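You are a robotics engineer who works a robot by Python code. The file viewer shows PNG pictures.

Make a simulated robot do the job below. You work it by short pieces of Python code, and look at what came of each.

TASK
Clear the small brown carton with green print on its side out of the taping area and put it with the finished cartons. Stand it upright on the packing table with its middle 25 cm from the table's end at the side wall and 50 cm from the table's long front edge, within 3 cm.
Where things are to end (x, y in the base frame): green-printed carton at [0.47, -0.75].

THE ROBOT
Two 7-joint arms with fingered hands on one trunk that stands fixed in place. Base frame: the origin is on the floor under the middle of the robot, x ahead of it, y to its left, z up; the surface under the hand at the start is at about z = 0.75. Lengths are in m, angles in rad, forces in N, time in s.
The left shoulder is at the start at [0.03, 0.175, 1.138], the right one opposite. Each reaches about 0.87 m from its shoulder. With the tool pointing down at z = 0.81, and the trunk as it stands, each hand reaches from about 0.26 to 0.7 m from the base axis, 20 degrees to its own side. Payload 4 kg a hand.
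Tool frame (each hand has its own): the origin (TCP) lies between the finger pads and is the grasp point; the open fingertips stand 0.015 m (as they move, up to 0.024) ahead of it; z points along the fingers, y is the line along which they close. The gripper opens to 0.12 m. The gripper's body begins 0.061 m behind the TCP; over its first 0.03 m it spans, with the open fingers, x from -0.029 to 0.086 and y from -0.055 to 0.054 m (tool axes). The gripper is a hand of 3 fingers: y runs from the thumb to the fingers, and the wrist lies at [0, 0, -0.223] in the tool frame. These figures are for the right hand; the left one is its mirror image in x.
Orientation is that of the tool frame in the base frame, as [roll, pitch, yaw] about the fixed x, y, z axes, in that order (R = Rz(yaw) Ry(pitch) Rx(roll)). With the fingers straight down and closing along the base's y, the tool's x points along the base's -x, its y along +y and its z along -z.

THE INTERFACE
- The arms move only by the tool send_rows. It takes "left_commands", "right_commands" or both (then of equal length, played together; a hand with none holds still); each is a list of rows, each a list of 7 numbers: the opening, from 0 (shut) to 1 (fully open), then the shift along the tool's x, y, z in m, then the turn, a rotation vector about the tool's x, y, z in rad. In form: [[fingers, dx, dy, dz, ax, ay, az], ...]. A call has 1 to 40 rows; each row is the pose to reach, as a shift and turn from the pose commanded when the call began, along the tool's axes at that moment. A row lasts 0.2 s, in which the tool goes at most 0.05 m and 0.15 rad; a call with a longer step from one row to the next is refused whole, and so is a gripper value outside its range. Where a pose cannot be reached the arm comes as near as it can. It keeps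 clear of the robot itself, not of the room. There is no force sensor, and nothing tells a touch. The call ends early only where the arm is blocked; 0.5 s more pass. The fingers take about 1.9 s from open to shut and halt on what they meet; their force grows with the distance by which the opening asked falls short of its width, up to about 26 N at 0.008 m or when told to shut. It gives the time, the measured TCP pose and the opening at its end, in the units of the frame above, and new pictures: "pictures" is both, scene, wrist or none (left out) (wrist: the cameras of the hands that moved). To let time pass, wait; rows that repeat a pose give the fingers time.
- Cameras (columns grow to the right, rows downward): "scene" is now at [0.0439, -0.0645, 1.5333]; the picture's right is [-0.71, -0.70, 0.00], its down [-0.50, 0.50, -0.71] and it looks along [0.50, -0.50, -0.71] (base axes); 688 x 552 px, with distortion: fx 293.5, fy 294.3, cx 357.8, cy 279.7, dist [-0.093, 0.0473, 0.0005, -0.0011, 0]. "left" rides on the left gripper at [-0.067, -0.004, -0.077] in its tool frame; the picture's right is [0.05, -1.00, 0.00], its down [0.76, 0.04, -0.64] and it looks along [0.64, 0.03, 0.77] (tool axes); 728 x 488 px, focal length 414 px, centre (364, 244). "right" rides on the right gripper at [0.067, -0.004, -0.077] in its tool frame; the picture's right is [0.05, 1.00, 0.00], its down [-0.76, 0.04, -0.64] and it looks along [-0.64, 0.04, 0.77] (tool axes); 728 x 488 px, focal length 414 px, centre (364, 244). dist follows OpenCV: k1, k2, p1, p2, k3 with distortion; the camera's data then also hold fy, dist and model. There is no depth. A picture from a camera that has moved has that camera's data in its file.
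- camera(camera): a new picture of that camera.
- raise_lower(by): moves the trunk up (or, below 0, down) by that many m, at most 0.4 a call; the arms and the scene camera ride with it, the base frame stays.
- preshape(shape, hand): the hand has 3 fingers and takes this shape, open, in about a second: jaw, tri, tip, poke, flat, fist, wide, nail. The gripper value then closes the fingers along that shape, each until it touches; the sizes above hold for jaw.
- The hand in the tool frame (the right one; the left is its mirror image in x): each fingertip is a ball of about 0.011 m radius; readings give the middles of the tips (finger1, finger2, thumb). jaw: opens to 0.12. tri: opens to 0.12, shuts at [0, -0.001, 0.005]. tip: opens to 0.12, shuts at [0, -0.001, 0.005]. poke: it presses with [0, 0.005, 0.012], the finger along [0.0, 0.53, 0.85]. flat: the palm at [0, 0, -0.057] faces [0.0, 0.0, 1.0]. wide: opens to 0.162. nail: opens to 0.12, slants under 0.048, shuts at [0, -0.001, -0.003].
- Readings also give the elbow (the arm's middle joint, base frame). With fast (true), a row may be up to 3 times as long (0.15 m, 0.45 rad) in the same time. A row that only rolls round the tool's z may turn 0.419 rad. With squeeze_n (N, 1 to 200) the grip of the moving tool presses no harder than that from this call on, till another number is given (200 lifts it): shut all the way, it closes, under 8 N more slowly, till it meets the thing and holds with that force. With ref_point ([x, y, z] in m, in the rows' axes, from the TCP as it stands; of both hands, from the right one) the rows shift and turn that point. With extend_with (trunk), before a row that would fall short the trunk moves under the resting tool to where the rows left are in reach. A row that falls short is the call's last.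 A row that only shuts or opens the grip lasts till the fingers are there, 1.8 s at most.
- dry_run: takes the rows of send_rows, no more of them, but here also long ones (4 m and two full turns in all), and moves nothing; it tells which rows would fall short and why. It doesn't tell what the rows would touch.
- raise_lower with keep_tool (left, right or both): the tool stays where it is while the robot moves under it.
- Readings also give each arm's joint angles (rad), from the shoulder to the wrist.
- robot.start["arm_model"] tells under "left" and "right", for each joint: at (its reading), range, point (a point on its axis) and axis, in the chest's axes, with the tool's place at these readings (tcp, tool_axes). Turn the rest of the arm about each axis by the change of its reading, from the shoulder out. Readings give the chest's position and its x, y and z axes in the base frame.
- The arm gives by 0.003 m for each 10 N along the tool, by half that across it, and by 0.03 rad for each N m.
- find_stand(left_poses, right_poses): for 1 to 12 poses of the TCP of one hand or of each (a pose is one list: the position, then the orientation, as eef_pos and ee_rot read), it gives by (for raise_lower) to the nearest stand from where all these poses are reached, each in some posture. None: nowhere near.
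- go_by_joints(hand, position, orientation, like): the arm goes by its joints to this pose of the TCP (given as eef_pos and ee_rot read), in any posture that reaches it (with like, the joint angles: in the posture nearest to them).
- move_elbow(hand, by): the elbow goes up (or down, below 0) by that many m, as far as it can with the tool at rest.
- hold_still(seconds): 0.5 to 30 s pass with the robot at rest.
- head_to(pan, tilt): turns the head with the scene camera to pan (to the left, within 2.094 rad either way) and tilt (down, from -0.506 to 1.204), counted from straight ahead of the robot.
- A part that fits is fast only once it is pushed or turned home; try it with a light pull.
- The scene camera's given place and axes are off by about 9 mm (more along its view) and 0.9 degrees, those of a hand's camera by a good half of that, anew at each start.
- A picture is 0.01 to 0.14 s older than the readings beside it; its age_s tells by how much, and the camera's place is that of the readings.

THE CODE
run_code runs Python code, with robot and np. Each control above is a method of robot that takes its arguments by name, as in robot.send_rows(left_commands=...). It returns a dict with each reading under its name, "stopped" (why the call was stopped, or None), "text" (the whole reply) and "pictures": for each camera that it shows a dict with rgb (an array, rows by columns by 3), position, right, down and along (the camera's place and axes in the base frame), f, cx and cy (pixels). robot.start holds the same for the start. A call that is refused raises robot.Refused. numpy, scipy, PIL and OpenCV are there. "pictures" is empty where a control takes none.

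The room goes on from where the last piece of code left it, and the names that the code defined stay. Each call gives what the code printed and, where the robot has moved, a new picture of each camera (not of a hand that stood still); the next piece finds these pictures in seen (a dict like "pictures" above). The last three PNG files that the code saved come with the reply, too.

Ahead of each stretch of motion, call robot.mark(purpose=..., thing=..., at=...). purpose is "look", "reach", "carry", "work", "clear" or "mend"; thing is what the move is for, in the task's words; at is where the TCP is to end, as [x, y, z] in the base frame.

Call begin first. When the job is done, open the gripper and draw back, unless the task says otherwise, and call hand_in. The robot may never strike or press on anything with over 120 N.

Request:
begin()

```text
The code runs in /workdir/runs/start0.
t: 0.0
left_eef_pos: [0.4481, -0.0155, 1.0294]
left_ee_rot: [3.14, 0.0, -3.141]
left_gripper_width: 0.12
left_shape: jaw
left_fingertips: [[-0.0152, 0.0716, 0.0057], [0.0156, 0.0704, 0.0044], [-0.0004, -0.0722, 0.0028]]
left_joint angles: [-0.766, 0.7, -0.391, 1.721, -0.084, 0.915, 2.068]
left_elbow: [0.2129, 0.1054, 1.4114]
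right_eef_pos: [0.3346, -0.4834, 1.0097]
right_ee_rot: [-3.141, -0.001, -3.141]
right_gripper_width: 0.1199
right_shape: jaw
right_fingertips: [[0.0153, 0.0701, 0.0043], [-0.0145, 0.0707, 0.0046], [0.0, -0.0718, 0.0033]]
right_joint angles: [0.602, 0.241, -0.119, 1.852, -0.316, 0.841, -2.098]
right_elbow: [0.1205, -0.3494, 1.4124]
trunk travel left (down, up): [-0.2, 0.34]
chest position: [0.0, 0.0001, 1.1383]
chest axes: [[1.0, 0.0002, -0.0003], [-0.0002, 1.0, 0.0], [0.0003, 0.0, 1.0]]
head pan, tilt: [-0.794, 0.784]
at 0 s; pictures: scene, right, left
```

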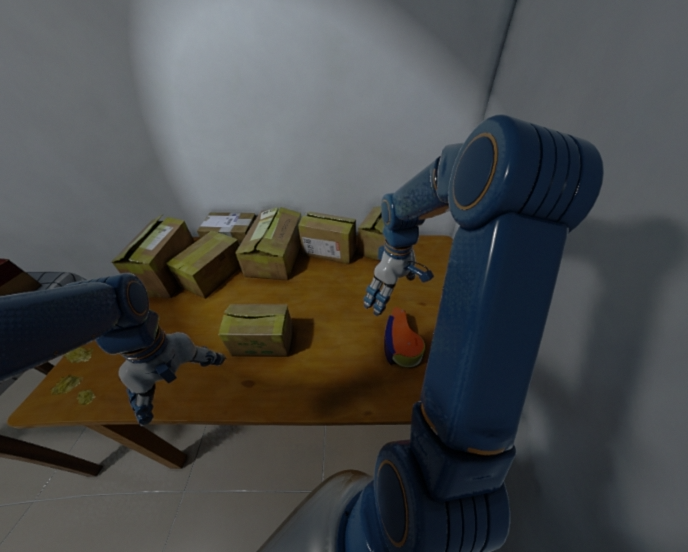

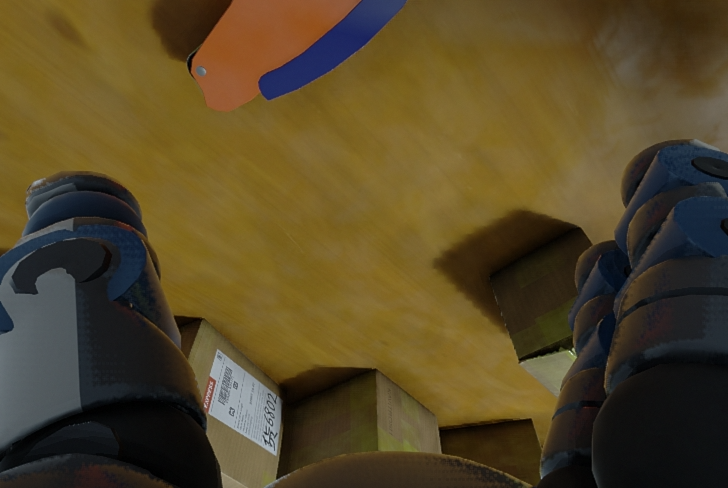

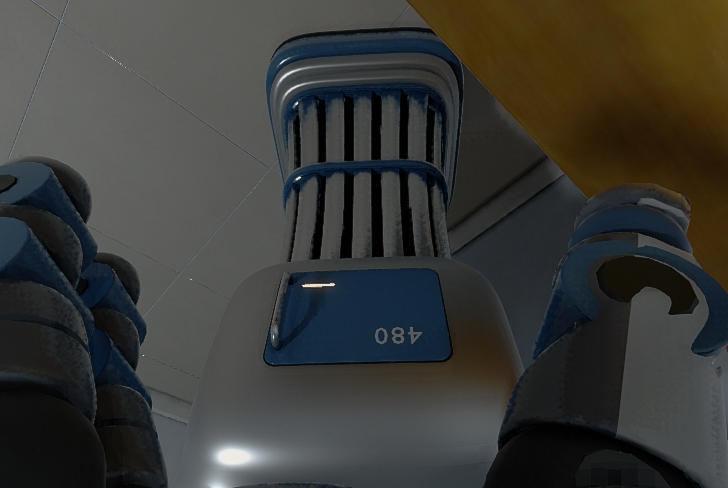

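```python
import numpy as np, cv2
from PIL import Image
print(robot.start.keys())
P=robot.start['pictures']
for k,v in P.items():
    print(k,{a:b for a,b in v.items() if a!='rgb'})
im=Image.fromarray(P['scene']['rgb'])
im.crop((90,180,470,440)).resize((1520,1040),Image.LANCZOS).point(lambda x:min(255,int((x/255)**0.65*255))).save('a.png')
im.crop((200,285,320,375)).resize((1200,900),Image.LANCZOS).point(lambda x:min(255,int((x/255)**0.65*255))).save('b.png')
print(robot.start['arm_model'])
```

```text
dict_keys(['stopped', 'text', 't', 'left_eef_pos', 'left_ee_rot', 'left_gripper_width', 'left_shape', 'left_fingertips', 'left_joint angles', 'left_elbow', 'right_eef_pos', 'right_ee_rot', 'right_gripper_width', 'right_shape', 'right_fingertips', 'right_joint angles', 'right_elbow', 'trunk travel left (down, up)', 'chest position', 'chest axes', 'head pan, tilt', 'pictures', 'arm_model'])
scene {'position': array([ 0.0439, -0.0645,  1.5333]), 'right': array([-7.133e-01, -7.008e-01,  2.000e-04]), 'down': array([-0.4953,  0.5039, -0.7076]), 'along': array([ 0.4958, -0.5049, -0.7066]), 'f': 293.5, 'cx': 357.8, 'cy': 279.7, 'fy': 294.3, 'dist': array([-0.093 ,  0.0473,  0.0005, -0.0011,  0.    ]), 'model': 'radial', 'age_s': 0.075}
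right {'position': array([ 0.268 , -0.4872,  1.0858]), 'right': array([-5.390e-02,  9.985e-01,  9.000e-04]), 'down': array([0.7644, 0.0407, 0.6434]), 'along': array([ 0.6424,  0.0354, -0.7656]), 'f': 413.9, 'cx': 364.0, 'cy': 244.0, 'age_s': 0.085}
left {'position': array([ 0.5148, -0.0204,  1.1044]), 'right': array([-5.510e-02, -9.985e-01, -1.000e-04]), 'down': array([-0.7651,  0.042 ,  0.6425]), 'along': array([-0.6416,  0.0354, -0.7663]), 'f': 413.9, 'cx': 364.0, 'cy': 244.0, 'age_s': 0.081}
{'left': {'at': [-0.7662, 0.70005, -0.39165, 1.72037, -0.0843, 0.91455, 2.06874], 'range': [[-2.25147, 2.25147], [-1.46608, 2.05949], [-2.56563, 2.56563], [0.03491, 2.56563], [-2.86234, 2.86234], [-2.00713, 2.00713], [-3.00197, 3.00197]], 'point': [[0.0297, 0.1202, -0.1501], [0.0296, 0.1751, 0.0002], [0.0759, 0.1593, 0.0872], [0.2119, 0.108, 0.2728], [0.301, 0.0631, 0.2413], [0.4465, -0.016, 0.1139], [0.4465, -0.016, 0.0439]], 'axis': [[-0.0003, 0.3429, 0.9394], [0.6935, 0.6768, -0.2469], [-0.464, 0.1574, -0.8718], [0.4306, 0.9001, -0.0666], [-0.6964, 0.3783, 0.6099], [0.4775, 0.8787, 0.0002], [-0.0004, 0.0, 1.0]], 'slides': [False, False, False, False, False, False, False], 'tcp': [0.4466, -0.016, -0.1087], 'tool_axes': [[-1.0, -0.0001, -0.0004], [-0.0001, 1.0, 0.0], [0.0004, 0.0, -1.0]]}, 'right': {'at': [0.60161, 0.24033, -0.11938, 1.85249, -0.3159, 0.8416, -2.09858], 'range': [[-2.25147, 2.25147], [-1.46608, 2.05949], [-2.56563, 2.56563], [0.03491, 2.56563], [-2.86234, 2.86234], [-2.00713, 2.00713], [-3.00197, 3.00197]], 'point': [[0.0297, -0.1201, -0.1501], [0.0296, -0.175, 0.0002], [0.0492, -0.2208, 0.0867], [0.1211, -0.3468, 0.2726], [0.1985, -0.4048, 0.2326], [0.3331, -0.4833, 0.0935], [0.3331, -0.4833, 0.0235]], 'axis': [[0.0003, 0.3429, -0.9394], [0.566, 0.7744, 0.2828],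 [0.196, -0.4596, 0.8662], [0.6573, 0.7171, 0.2318], [0.6445, -0.3755, -0.666], [0.5035, 0.864, 0.0001], [0.0004, -0.0001, -1.0]], 'slides': [False, False, False, False, False, False, False], 'tcp': [0.3332, -0.4833, -0.1291], 'tool_axes': [[-1.0, -0.0001, -0.0004], [-0.0001, 1.0, -0.0001], [0.0004, -0.0001, -1.0]]}}
at 0 s; pictures: a.png, b.png
```

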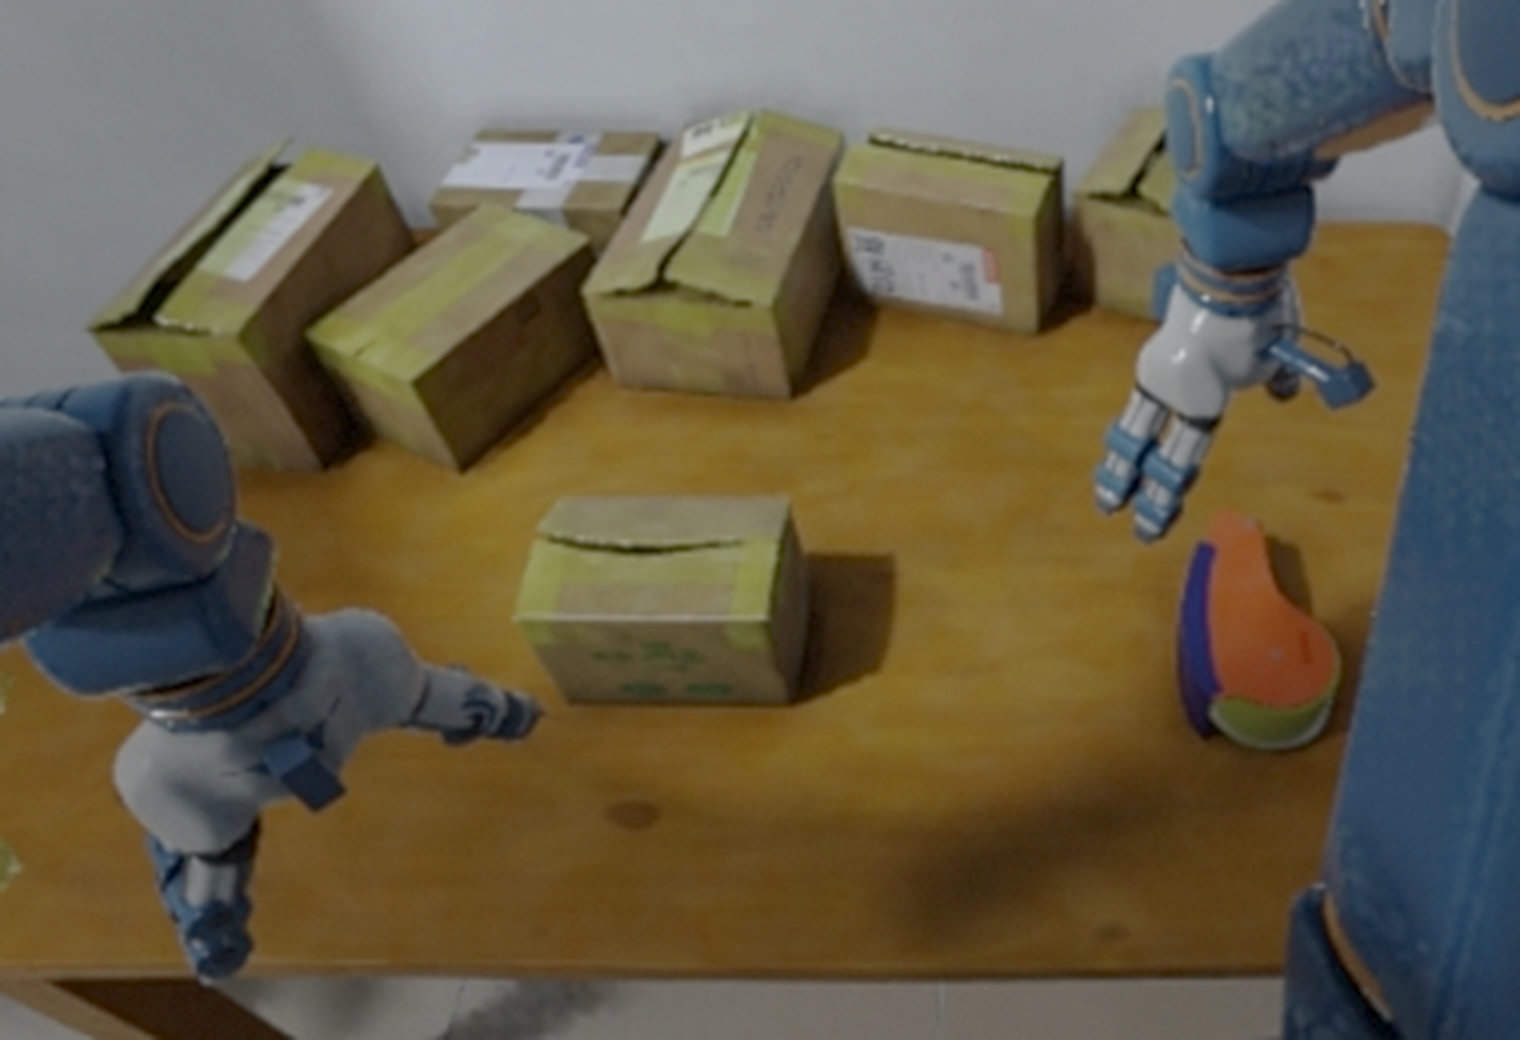

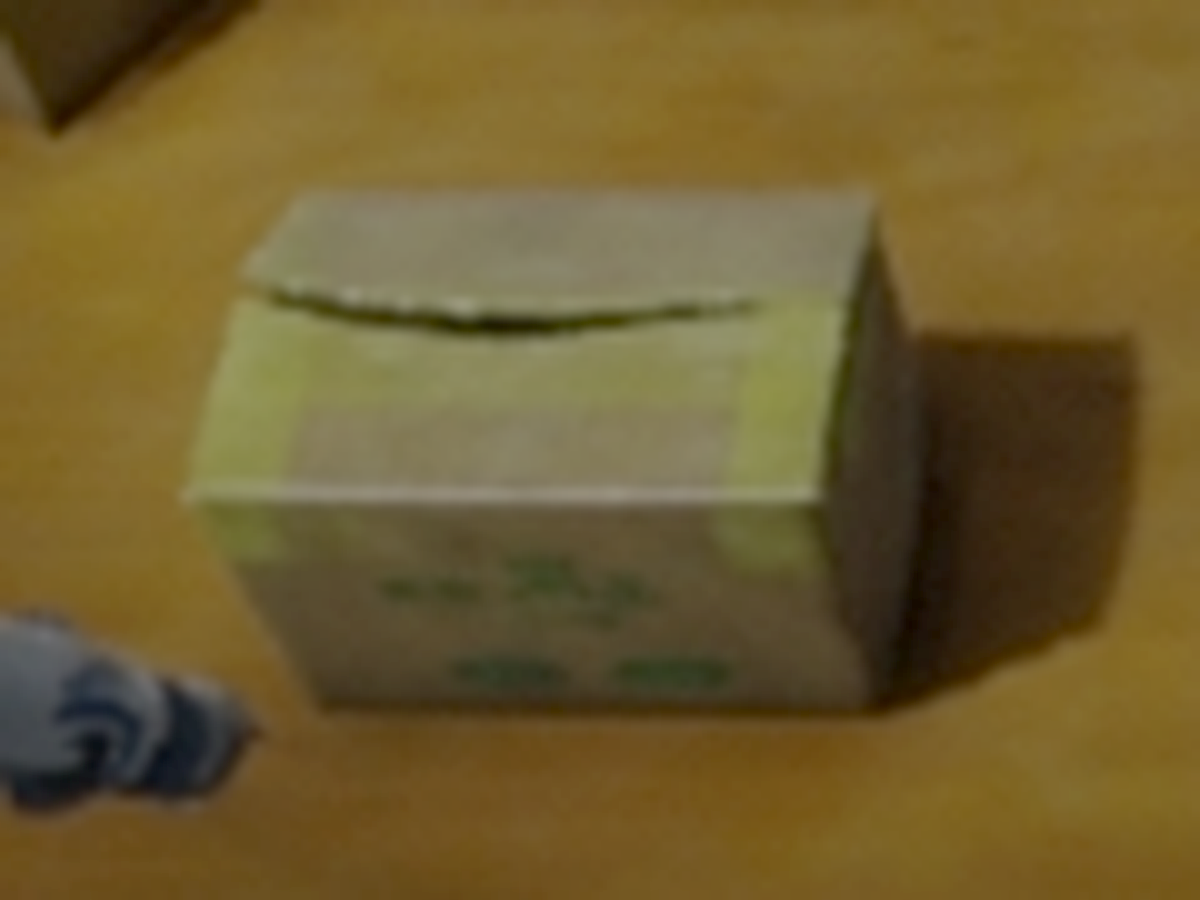

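```python
def ray(c,u,v):
    if 'dist' in c:
        K=np.array([[c['f'],0,c['cx']],[0,c.get('fy',c['f']),c['cy']],[0,0,1]])
        x,y=cv2.undistortPointsIter(np.array([[[u,v]]],float),K,np.array(c['dist'],float),None,None,(3,100,1e-9))[0,0]
    else:
        x,y=(u-c['cx'])/c['f'],(v-c['cy'])/c['f']
    d=x*c['right']+y*c['down']+c['along']
    return d/np.linalg.norm(d)
def bp(c,u,v,z):
    d=ray(c,u,v); return c['position']+d*(z-c['position'][2])/d[2]
def proj(c,p):
    q=np.array(p)-c['position']; x,y,z=q@c['right'],q@c['down'],q@c['along']
    x/=z;y/=z
    if 'dist' in c:
        k1,k2,p1,p2,k3=c['dist']; r2=x*x+y*y; s=1+k1*r2+k2*r2*r2+k3*r2**3
        x,y=x*s+2*p1*x*y+p2*(r2+2*x*x), y*s+p1*(r2+2*y*y)+2*p2*x*y
    return np.array([c['cx']+c['f']*x,c['cy']+c.get('fy',c['f'])*y])
def tri(obs):
    A=np.zeros((3,3));b=np.zeros(3)
    for c,u,v in obs:
        d=ray(c,u,v);M=np.eye(3)-np.outer(d,d);A+=M;b+=M@c['position']
    p=np.linalg.solve(A,b)
    return p,[np.round(proj(c,p)-[u,v],1) for c,u,v in obs]
np.set_printoptions(precision=4,suppress=True)
S=P['scene'];Rc=P['right']
B=lambda x,y:(200+x/10-.5,285+y/10-.5)
A=lambda x,y:(90+x/4-.5,180+y/4-.5)
for n,p in dict(bl=(322,708),br=(875,710)).items(): print(n,bp(S,*B(*p),0.75))
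for z in (0.82,0.83,0.84,0.85):
  print(z,[bp(S,*B(*p),z) for p in [(188,495),(820,497),(875,192),(303,192)]])
print('front edge',[bp(S,u,v,0.75) for u,v in [(20,424),(100,424),(200,424),(300,424),(400,423)]])
print('back right',bp(S,*A(1445,228),0.75),bp(S,*A(1320,223),0.75))
print('cartons')
for p in [(323,470),(460,470),(615,390),(790,398),(855,300),(1037,333),(1062,295),(1090,305),(1160,320)]: print(p,bp(S,*A(*p),0.75))
print('target px',proj(S,[0.47,-0.75,0.75]))
print('tape',[bp(S,*A(*p),0.77) for p in [(1225,510),(1200,735),(1280,750),(1340,670)]])
im=Image.fromarray(Rc['rgb']).point(lambda x:min(255,int((x/255)**0.6*255)))
im.resize((1456,976),Image.LANCZOS).save('a.png')
```

```text
bl [ 0.6397 -0.1224  0.75  ]
br [ 0.5194 -0.2431  0.75  ]
0.82 [array([ 0.6796, -0.1241,  0.82  ]), array([ 0.5459, -0.2577,  0.82  ]), array([ 0.6299, -0.3385,  0.82  ]), array([ 0.7623, -0.2069,  0.82  ])]
0.83 [array([ 0.6707, -0.1233,  0.83  ]), array([ 0.5388, -0.255 ,  0.83  ]), array([ 0.6217, -0.3346,  0.83  ]), array([ 0.7523, -0.2049,  0.83  ])]
0.84 [array([ 0.6617, -0.1225,  0.84  ]), array([ 0.5318, -0.2523,  0.84  ]), array([ 0.6134, -0.3308,  0.84  ]), array([ 0.7422, -0.2029,  0.84  ])]
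0.85 [array([ 0.6528, -0.1216,  0.85  ]), array([ 0.5247, -0.2496,  0.85  ]), array([ 0.6052, -0.327 ,  0.85  ]), array([ 0.7321, -0.2009,  0.85  ])]
front edge [array([0.8458, 0.3573, 0.75  ]), array([0.7005, 0.2249, 0.75  ]), array([0.515 , 0.0395, 0.75  ]), array([ 0.3324, -0.1467,  0.75  ]), array([ 0.1507, -0.329 ,  0.75  ])]
back right [ 0.4877 -1.1123  0.75  ] [ 0.5933 -1.0191  0.75  ]
cartons
(323, 470) [ 1.0216 -0.0782  0.75  ]
(460, 470) [ 0.9292 -0.1699  0.75  ]
(615, 390) [ 0.9192 -0.3249  0.75  ]
(790, 398) [ 0.7882 -0.4382  0.75  ]
(855, 300) [ 0.8582 -0.5709  0.75  ]
(1037, 333) [ 0.6866 -0.6672  0.75  ]
(1062, 295) [ 0.7105 -0.7267  0.75  ]
(1090, 305) [ 0.6787 -0.7356  0.75  ]
(1160, 320) [ 0.6118 -0.7686  0.75  ]
target px [404.2496 279.1204]
tape [array([ 0.397, -0.607,  0.77 ]), array([ 0.2759, -0.4315,  0.77  ]), array([ 0.2269, -0.4622,  0.77  ]), array([ 0.2349, -0.5466,  0.77  ])]
at 0 s; pictures: a.png
```

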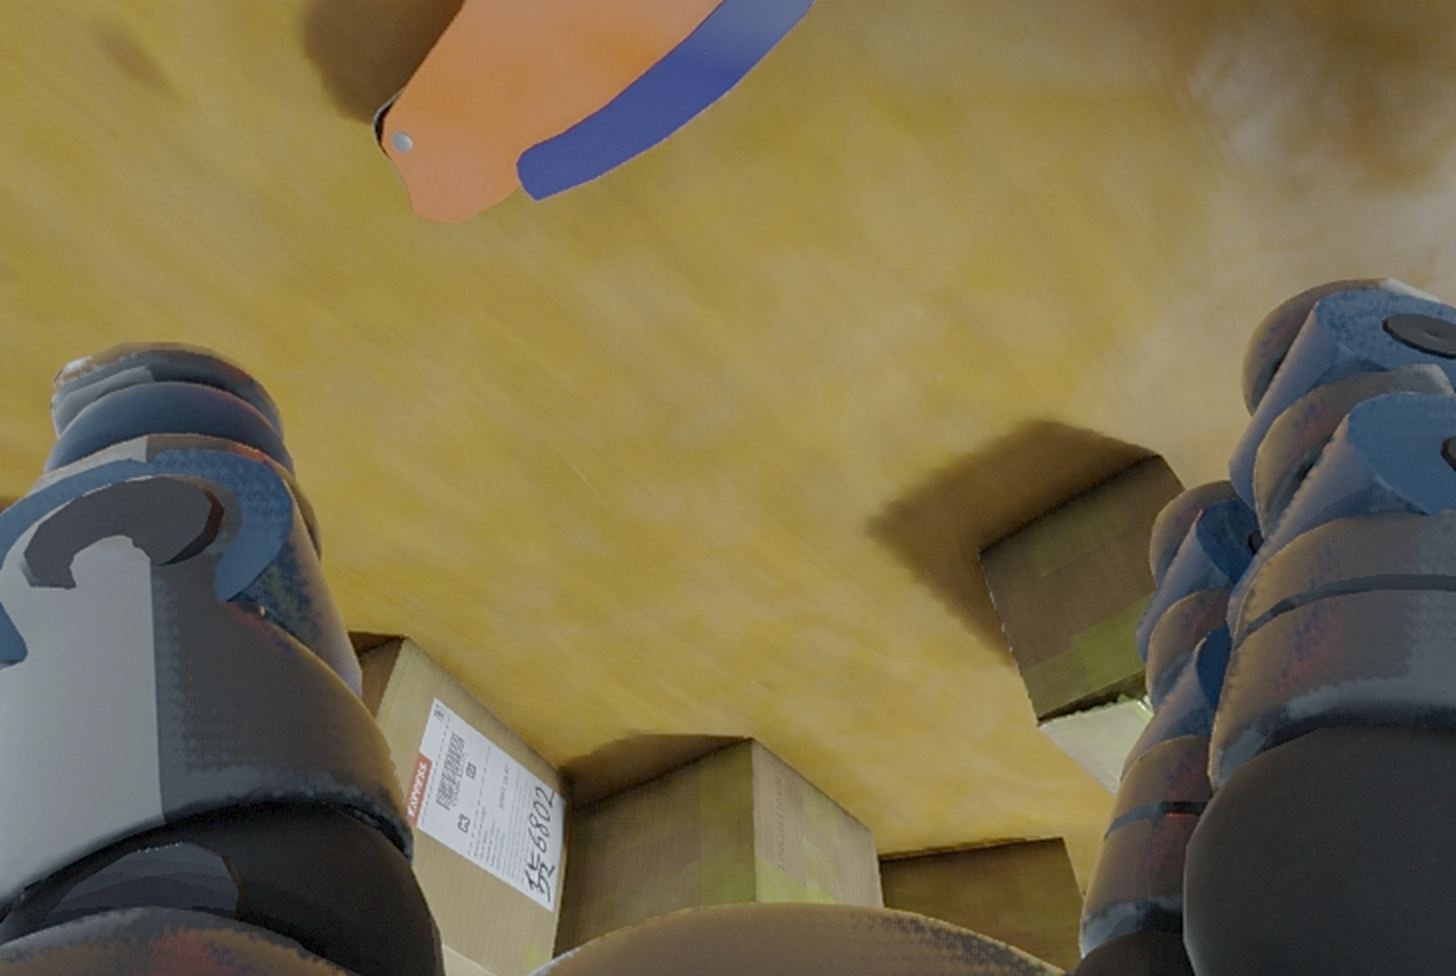

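```python
H=lambda x,y:(x/2-.5,y/2-.5)
for n,s,r in [('front right bottom',B(875,710),H(1160,455)),('express',A(1037,333),H(403,637)),('big',A(790,398),H(752,738)),('4',A(460,470),H(1063,838)),('top rear right',B(875,192),H(1038,722)),('screw',A(1250,522),H(402,142)),('express l',A(858,300),H(563,770))]:
    print(n,tri([(S,*s),(Rc,*r)]))
print(bp(Rc,*H(1160,455),.75),bp(Rc,*H(980,552),.75))
```

```text
front right bottom (array([ 0.5241, -0.2451,  0.7401]), [array([0.2, 0.3]), array([-0.3,  1.1])])
express (array([ 0.6944, -0.6743,  0.7397]), [array([-0. ,  0.2]), array([-0.4,  0.4])])
big (array([ 0.7964, -0.4421,  0.7399]), [array([0. , 0.3]), array([-0.4,  0.7])])
4 (array([ 0.9331, -0.1689,  0.7416]), [array([0.2, 1.1]), array([-0.9,  2.3])])
top rear right (array([ 0.5973, -0.3232,  0.8577]), [array([0.1, 0.4]), array([-0.5,  1.3])])
screw (array([ 0.363 , -0.5924,  0.7967]), [array([-0.2, -0.1]), array([-0.4, -1.3])])
express l (array([ 0.8862, -0.591 ,  0.7177]), [array([-0.1,  0.7]), array([-1.2,  1.4])])
[ 0.5153 -0.2523  0.75  ] [ 0.5887 -0.3272  0.75  ]
at 0 s; pictures: none, as the robot has not moved
```

```python
from scipy.spatial.transform import Rotation as Rot
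g=lambda im,p=0.6: im.point(lambda x:min(255,int((x/255)**p*255)))
im=Image.fromarray(S['rgb'])
g(im.crop((100,310,240,440)).resize((1120,1040),Image.LANCZOS)).save('a.png')
g(im.crop((350,230,450,330)).resize((1000,1000),Image.LANCZOS)).save('b.png')
g(Image.fromarray(P['left']['rgb']).resize((1456,976),Image.LANCZOS),0.5).save('c.png')
def Rdown(yaw): # tool y along direction yaw+90deg
    return Rot.from_euler('z',yaw).as_matrix()@np.diag([-1.,1,-1])
for yaw in (-45,135):
  for p in ([0.62,-0.222,0.83],[0.47,-0.75,0.83],[0.47,-0.75,0.95]):
    pass
for yaw in (-45,45,135,-135):
    e=Rot.from_matrix(Rdown(np.radians(yaw))).as_euler('xyz').tolist()
    for p in ([0.62,-0.222,0.83],[0.47,-0.75,0.83],[0.47,-0.75,0.92]):
        print(yaw,p,robot.find_stand(right_poses=[p+e])['text'])
```

```text
-45 [0.62, -0.222, 0.83] by: -0.1
-45 [0.47, -0.75, 0.83] by: None
-45 [0.47, -0.75, 0.92] by: None
45 [0.62, -0.222, 0.83] by: -0.1
45 [0.47, -0.75, 0.83] by: None
45 [0.47, -0.75, 0.92] by: None
135 [0.62, -0.222, 0.83] by: -0.1
135 [0.47, -0.75, 0.83] by: None
135 [0.47, -0.75, 0.92] by: None
-135 [0.62, -0.222, 0.83] by: -0.1
-135 [0.47, -0.75, 0.83] by: None
-135 [0.47, -0.75, 0.92] by: None
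at 0 s; pictures: scene, a.png, b.png, c.png
```

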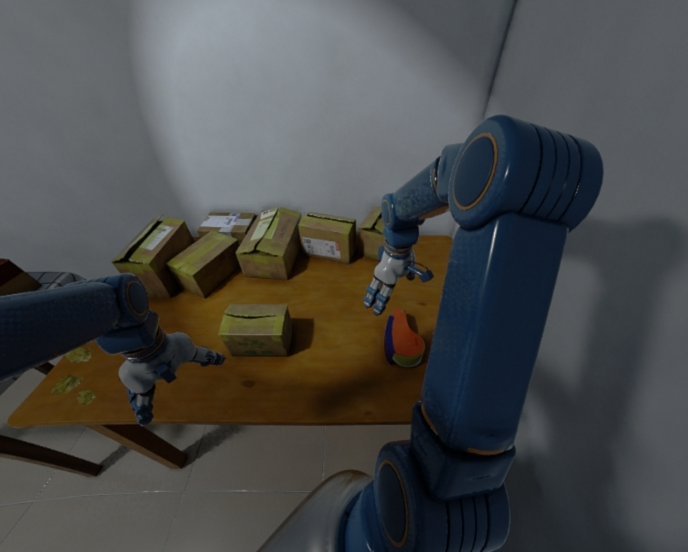

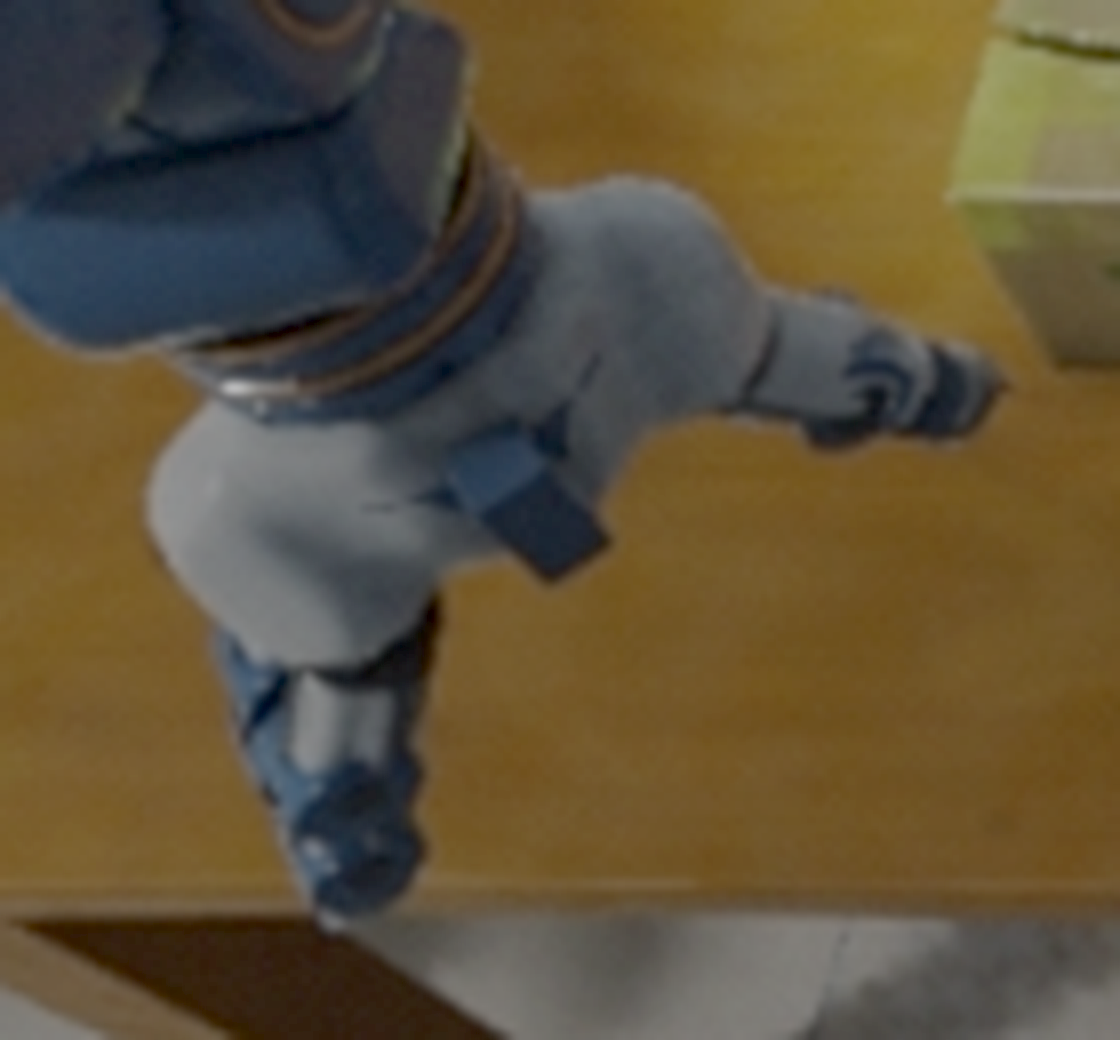

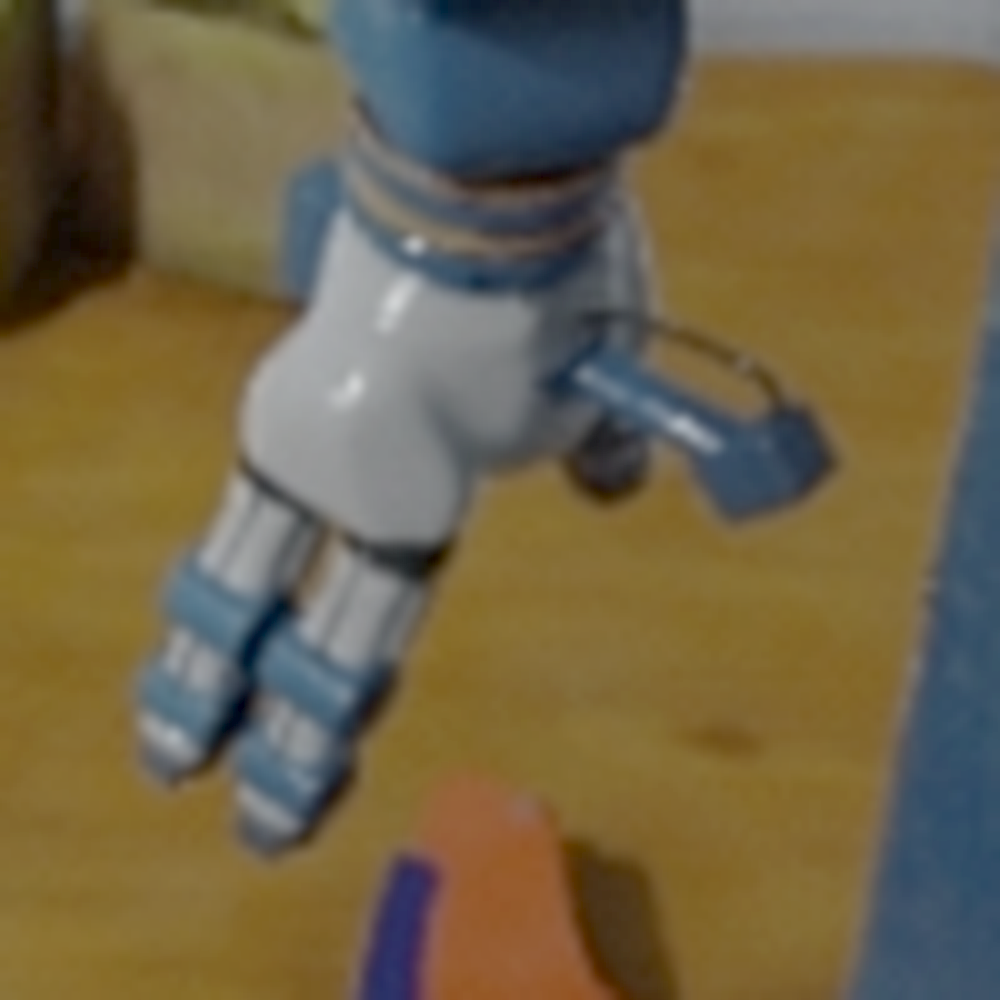

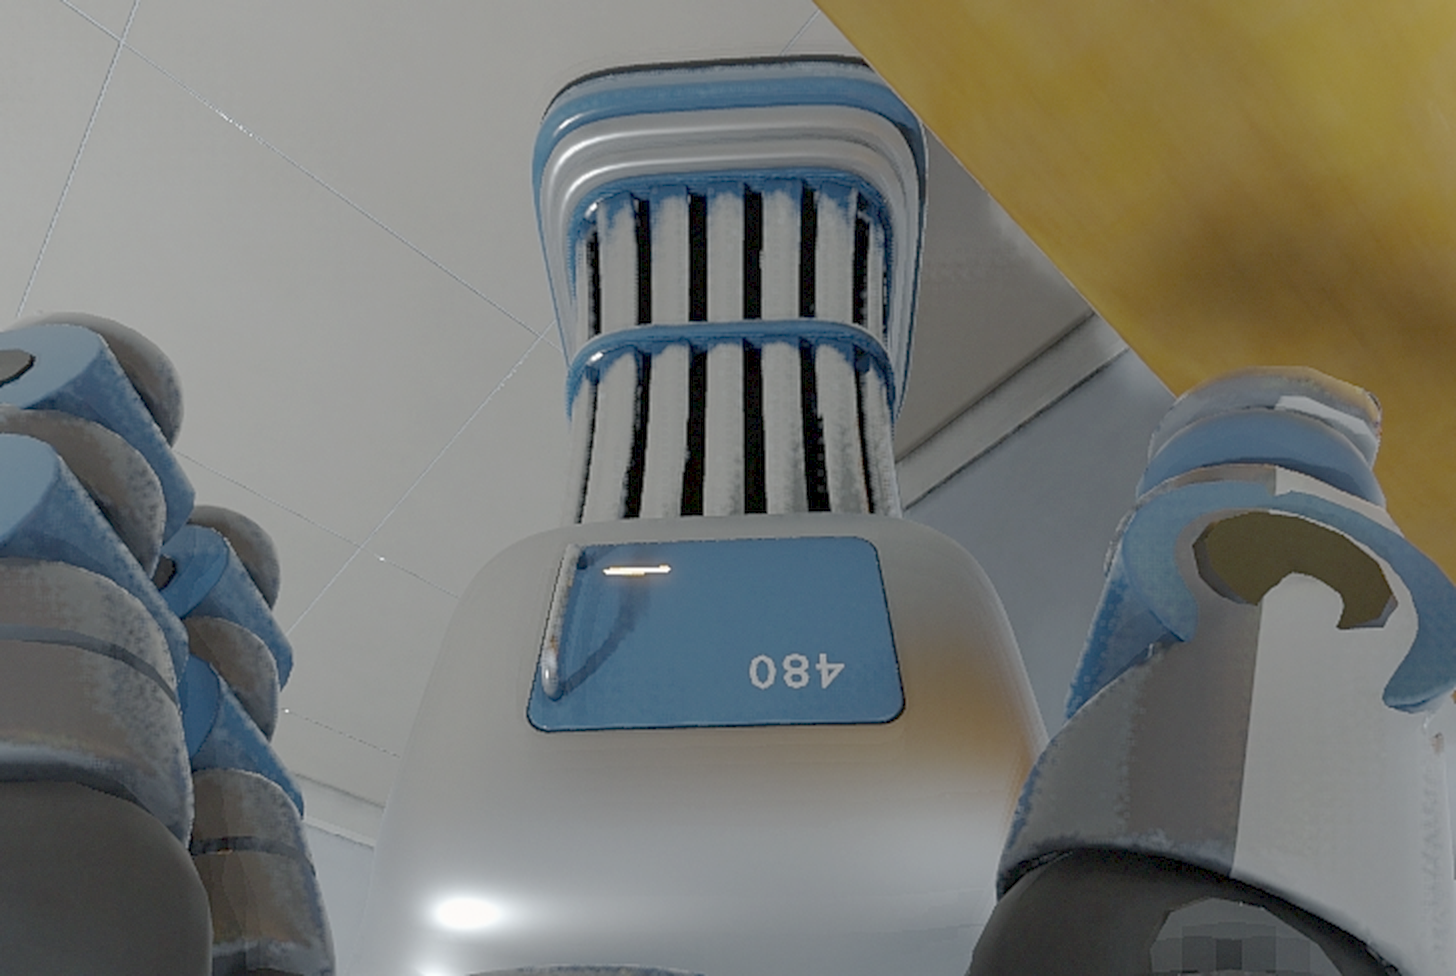

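```python
st=robot.start
def pose(r,h='right'): return np.array(r[h+'_eef_pos']),Rot.from_euler('xyz',r[h+'_ee_rot']).as_matrix()
p0,R0=pose(st)
def onplane(c,u,v,x,p0=p0,R0=R0):
    o=R0.T@(c['position']-p0); d=R0.T@ray(c,u,v); return o+d*(x-o[0])/d[0]
print('thumb');[print(onplane(Rc,*H(*q),0)) for q in [(160,343),(280,420),(295,480),(320,550),(355,640),(410,800),(412,860),(440,940)]]
print('far');[print(onplane(Rc,*H(*q),-0.015)) for q in [(1210,482),(1150,540),(1140,640),(1115,800),(1085,930)]]
print('near');[print(onplane(Rc,*H(*q),0.015)) for q in [(1350,282),(1242,380),(1230,480),(1230,600),(1210,780),(1185,900)]]
Lc=P['left']
U=np.array([-1,-1,0])/2**.5;W=np.array([1,-1,0])/2**.5
for z in (0.74,0.75):
    print(z,'left cam edge',[(bp(Lc,*H(*q),z)@U,bp(Lc,*H(*q),z)@W) for q in [(812,0),(1175,395)]])
    print(z,'scene edge',[(round(bp(S,*q,z)@U,3),round(bp(S,*q,z)@W,3)) for q in [(30,422),(200,422),(300,422),(400,421.5)]])
def Rlean(az,tilt,flip=False):
    a=np.radians(az);t=np.radians(tilt)
    d=np.array([np.cos(a),np.sin(a),0]);z=d*np.sin(t)+np.array([0,0,-np.cos(t)])
    y=np.array([-np.sin(a),np.cos(a),0])*(-1 if flip else 1)
    return np.column_stack([np.cross(y,z),y,z])
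eul=lambda R:Rot.from_matrix(R).as_euler('xyz').tolist()
for tilt in (20,25,30,35,40,45):
  for az in (-15,-30,-45,-60):
    print(tilt,az,[robot.find_stand(right_poses=[[0.62,-0.222,0.83]+eul(Rlean(45,tilt,f)),[0.47,-0.75,0.83]+eul(Rlean(az,tilt,f)),[0.47,-0.75,0.90]+eul(Rlean(az,tilt,f))])['text'] for f in (False,True)])
```

```text
thumb
[ 0.     -0.0843  0.0316]
[ 0.     -0.0596  0.0138]
[ 0.     -0.0529  0.0017]
[ 0.     -0.0456 -0.0101]
[ 0.     -0.0376 -0.0225]
[ 0.     -0.0273 -0.0393]
[ 0.     -0.0256 -0.0444]
[ 0.     -0.0218 -0.0504]
far
[-0.015   0.0792  0.0277]
[-0.015   0.0634  0.0132]
[-0.015   0.0544 -0.0062]
[-0.015   0.0428 -0.0289]
[-0.015   0.0349 -0.0425]
near
[0.015  0.0933 0.0399]
[0.015  0.062  0.0101]
[ 0.015   0.051  -0.0099]
[ 0.015   0.0429 -0.0269]
[ 0.015   0.0331 -0.0445]
[ 0.015   0.0277 -0.0529]
0.74 left cam edge [(np.float64(-0.28557500889550846), np.float64(0.3546886645806512)), (np.float64(-0.014426782069153592), np.float64(0.35478363076336944))]
0.74 scene edge [(np.float64(-0.842), np.float64(0.352)), (np.float64(-0.399), np.float64(0.345)), (np.float64(-0.134), np.float64(0.347)), (np.float64(0.128), np.float64(0.346))]
0.75 left cam edge [(np.float64(-0.287331830622268), np.float64(0.3553405549404313)), (np.float64(-0.02362455403812929), np.float64(0.355432915025929))]
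0.75 scene edge [(np.float64(-0.831), np.float64(0.349)), (np.float64(-0.394), np.float64(0.341)), (np.float64(-0.132), np.float64(0.344)), (np.float64(0.126), np.float64(0.343))]
20 -15 ['by: None', 'by: None']
20 -30 ['by: None', 'by: None']
20 -45 ['by: None', 'by: None']
20 -60 ['by: None', 'by: None']
25 -15 ['by: None', 'by: None']
25 -30 ['by: None', 'by: None']
25 -45 ['by: None', 'by: None']
25 -60 ['by: None', 'by: None']
30 -15 ['by: None', 'by: None']
30 -30 ['by: None', 'by: None']
30 -45 ['by: None', 'by: None']
30 -60 ['by: None', 'by: None']
35 -15 ['by: None', 'by: None']
35 -30 ['by: -0.1', 'by: -0.1']
35 -45 ['by: -0.1', 'by: -0.1']
35 -60 ['by: -0.1', 'by: -0.1']
40 -15 ['by: None', 'by: None']
40 -30 ['by: -0.1', 'by: -0.1']
40 -45 ['by: -0.1', 'by: -0.1']
40 -60 ['by: -0.1', 'by: -0.1']
45 -15 ['by: -0.1', 'by: -0.1']
45 -30 ['by: -0.1', 'by: -0.1']
45 -45 ['by: -0.1', 'by: -0.1']
45 -60 ['by: -0.1', 'by: -0.1']
at 0 s; pictures: scene
```

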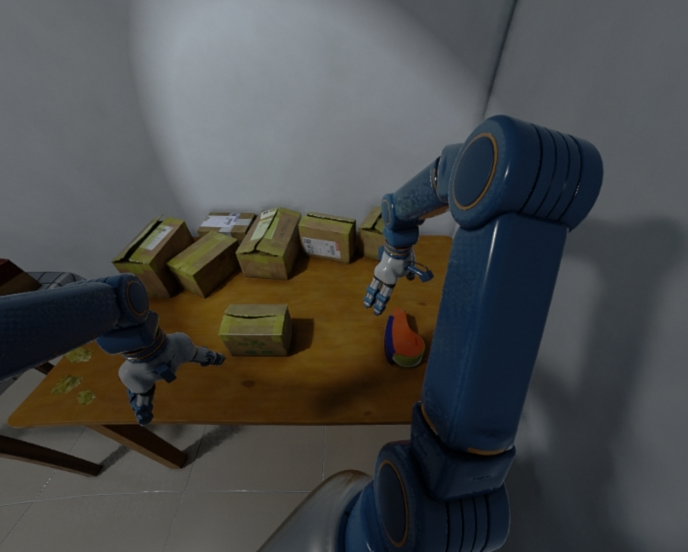

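```python
def row(pc,Rcm,p,R,gr):
    return [float(gr)]+(Rcm.T@(np.array(p)-pc)).tolist()+Rot.from_matrix(Rcm.T@R).as_rotvec().tolist()
for tilt in (20,25,28,32):
  for az in (-45,):
    way=[([0.617,-0.226,0.86],Rlean(45,tilt)),([0.56,-0.5,0.90],Rlean(0,tilt)),([0.46,-0.70,0.90],Rlean(az,tilt)),([0.465,-0.745,0.90],Rlean(az,tilt)),([0.465,-0.745,0.86],Rlean(az,tilt))]
    r=robot.dry_run(right_commands=[row(p0,R0,p,R,1) for p,R in way])
    print(tilt,az,r['text'])
```

```text
20 -45 every row is in reach
right fingertips at the last pose, as now bent (base frame): [[0.505, -0.687, 0.849], [0.525, -0.707, 0.86], [0.414, -0.797, 0.856]]
25 -45 every row is in reach
right fingertips at the last pose, as now bent (base frame): [[0.505, -0.687, 0.848], [0.525, -0.707, 0.861], [0.414, -0.797, 0.856]]
28 -45 every row is in reach
right fingertips at the last pose, as now bent (base frame): [[0.506, -0.688, 0.848], [0.524, -0.707, 0.862], [0.414, -0.797, 0.856]]
32 -45 every row is in reach
right fingertips at the last pose, as now bent (base frame): [[0.506, -0.688, 0.847], [0.524, -0.706, 0.863], [0.414, -0.797, 0.857]]
at 0 s; pictures: scene
```

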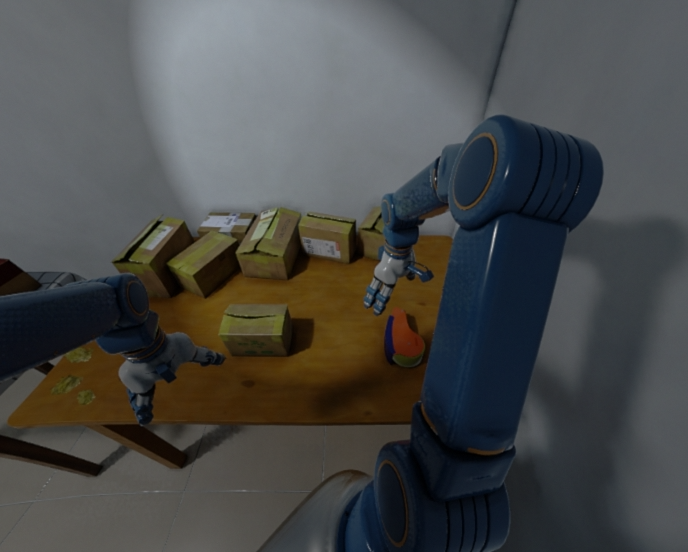

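```python
from scipy.spatial.transform import Slerp
from scipy.interpolate import CubicSpline, PchipInterpolator
def uw(u,w,z): return u*U+w*W+np.array([0,0,z])
def line_rows(pc,Rcm,p,R,n,g0,g1):
    rv=Rot.from_matrix(Rcm.T@R).as_rotvec();rows=[]
    for i in range(1,n+1):
        s=i/n; s=0.5*s+0.5*(3*s*s-2*s**3)
        rows.append([float(g0+(g1-g0)*s)]+(Rcm.T@((p-pc)*s)).tolist()+(rv*s).tolist())
    return rows
TILT=24
pre=uw(-0.175,0.595,0.955);Rg=Rlean(45,TILT)
rows=line_rows(p0,R0,pre,Rg,10,1,1)
print(robot.dry_run(right_commands=rows)['text'])
robot.mark(purpose='reach',thing='green-printed carton',at=pre.tolist())
r=robot.preshape(shape='wide',hand='right');print(r['text'])
r1=robot.send_rows(right_commands=rows,pictures='both');print(r1['text'])
cmd=(pre,Rg)
g(Image.fromarray(r1['pictures']['right']['rgb']).resize((1456,976),Image.LANCZOS)).save('a.png')
g(Image.fromarray(r1['pictures']['scene']['rgb']).crop((190,170,510,410)).resize((1280,960),Image.LANCZOS)).save('b.png')
```

```text
every row is in reach
right fingertips at the last pose, as now bent (base frame): [[0.486, -0.256, 0.944], [0.505, -0.236, 0.956], [0.595, -0.347, 0.952]]
t: 0.9
left_eef_pos: [0.448, -0.0155, 1.0294]
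left_ee_rot: [3.14, 0.0, -3.141]
left_gripper_width: 0.12
left_shape: jaw
left_fingertips: [[-0.0152, 0.0716, 0.0057], [0.0156, 0.0704, 0.0044], [-0.0004, -0.0722, 0.0028]]
left_joint angles: [-0.766, 0.7, -0.391, 1.721, -0.084, 0.915, 2.068]
left_elbow: [0.2129, 0.1054, 1.4114]
right_eef_pos: [0.3345, -0.4835, 1.0097]
right_ee_rot: [-3.141, -0.001, -3.141]
right_gripper_width: 0.1615
right_shape: wide
right_fingertips: [[0.0153, 0.0898, -0.0094], [-0.0151, 0.0897, -0.0095], [-0.0001, -0.0912, -0.0118]]
right_joint angles: [0.602, 0.241, -0.119, 1.852, -0.316, 0.841, -2.098]
right_elbow: [0.1205, -0.3494, 1.4124]
trunk travel left (down, up): [-0.2, 0.34]
chest position: [0.0, -0.0, 1.1383]
chest axes: [[1.0, 0.0002, -0.0003], [-0.0002, 1.0, 0.0001], [0.0003, -0.0001, 1.0]]
head pan, tilt: [-0.794, 0.784]
t: 3.5
left_eef_pos: [0.4483, -0.0156, 1.0291]
left_ee_rot: [3.14, 0.0, -3.141]
left_gripper_width: 0.12
left_shape: jaw
left_fingertips: [[-0.0152, 0.0716, 0.0057], [0.0156, 0.0704, 0.0044], [-0.0004, -0.0722, 0.0028]]
left_joint angles: [-0.766, 0.702, -0.391, 1.719, -0.084, 0.915, 2.068]
left_elbow: [0.2128, 0.1055, 1.4119]
right_eef_pos: [0.5443, -0.2955, 0.954]
right_ee_rot: [3.139, 0.423, -2.354]
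right_gripper_width: 0.1621
right_shape: wide
right_fingertips: [[0.0153, 0.091, -0.0107], [-0.0146, 0.0912, -0.0101], [0.0001, -0.0921, -0.0131]]
right_joint angles: [0.564, 0.63, 0.288, 1.656, -0.188, 0.593, -2.623]
right_elbow: [0.2259, -0.3645, 1.3379]
right joints allow a turn about the tool's z of: [6.283, -1.047]
trunk travel left (down, up): [-0.2, 0.34]
chest position: [-0.0001, -0.0, 1.1383]
chest axes: [[1.0, 0.0002, -0.0002], [-0.0002, 1.0, 0.0001], [0.0002, -0.0001, 1.0]]
head pan, tilt: [-0.794, 0.784]
at 4 s; pictures: scene, right, a.png, b.png
```

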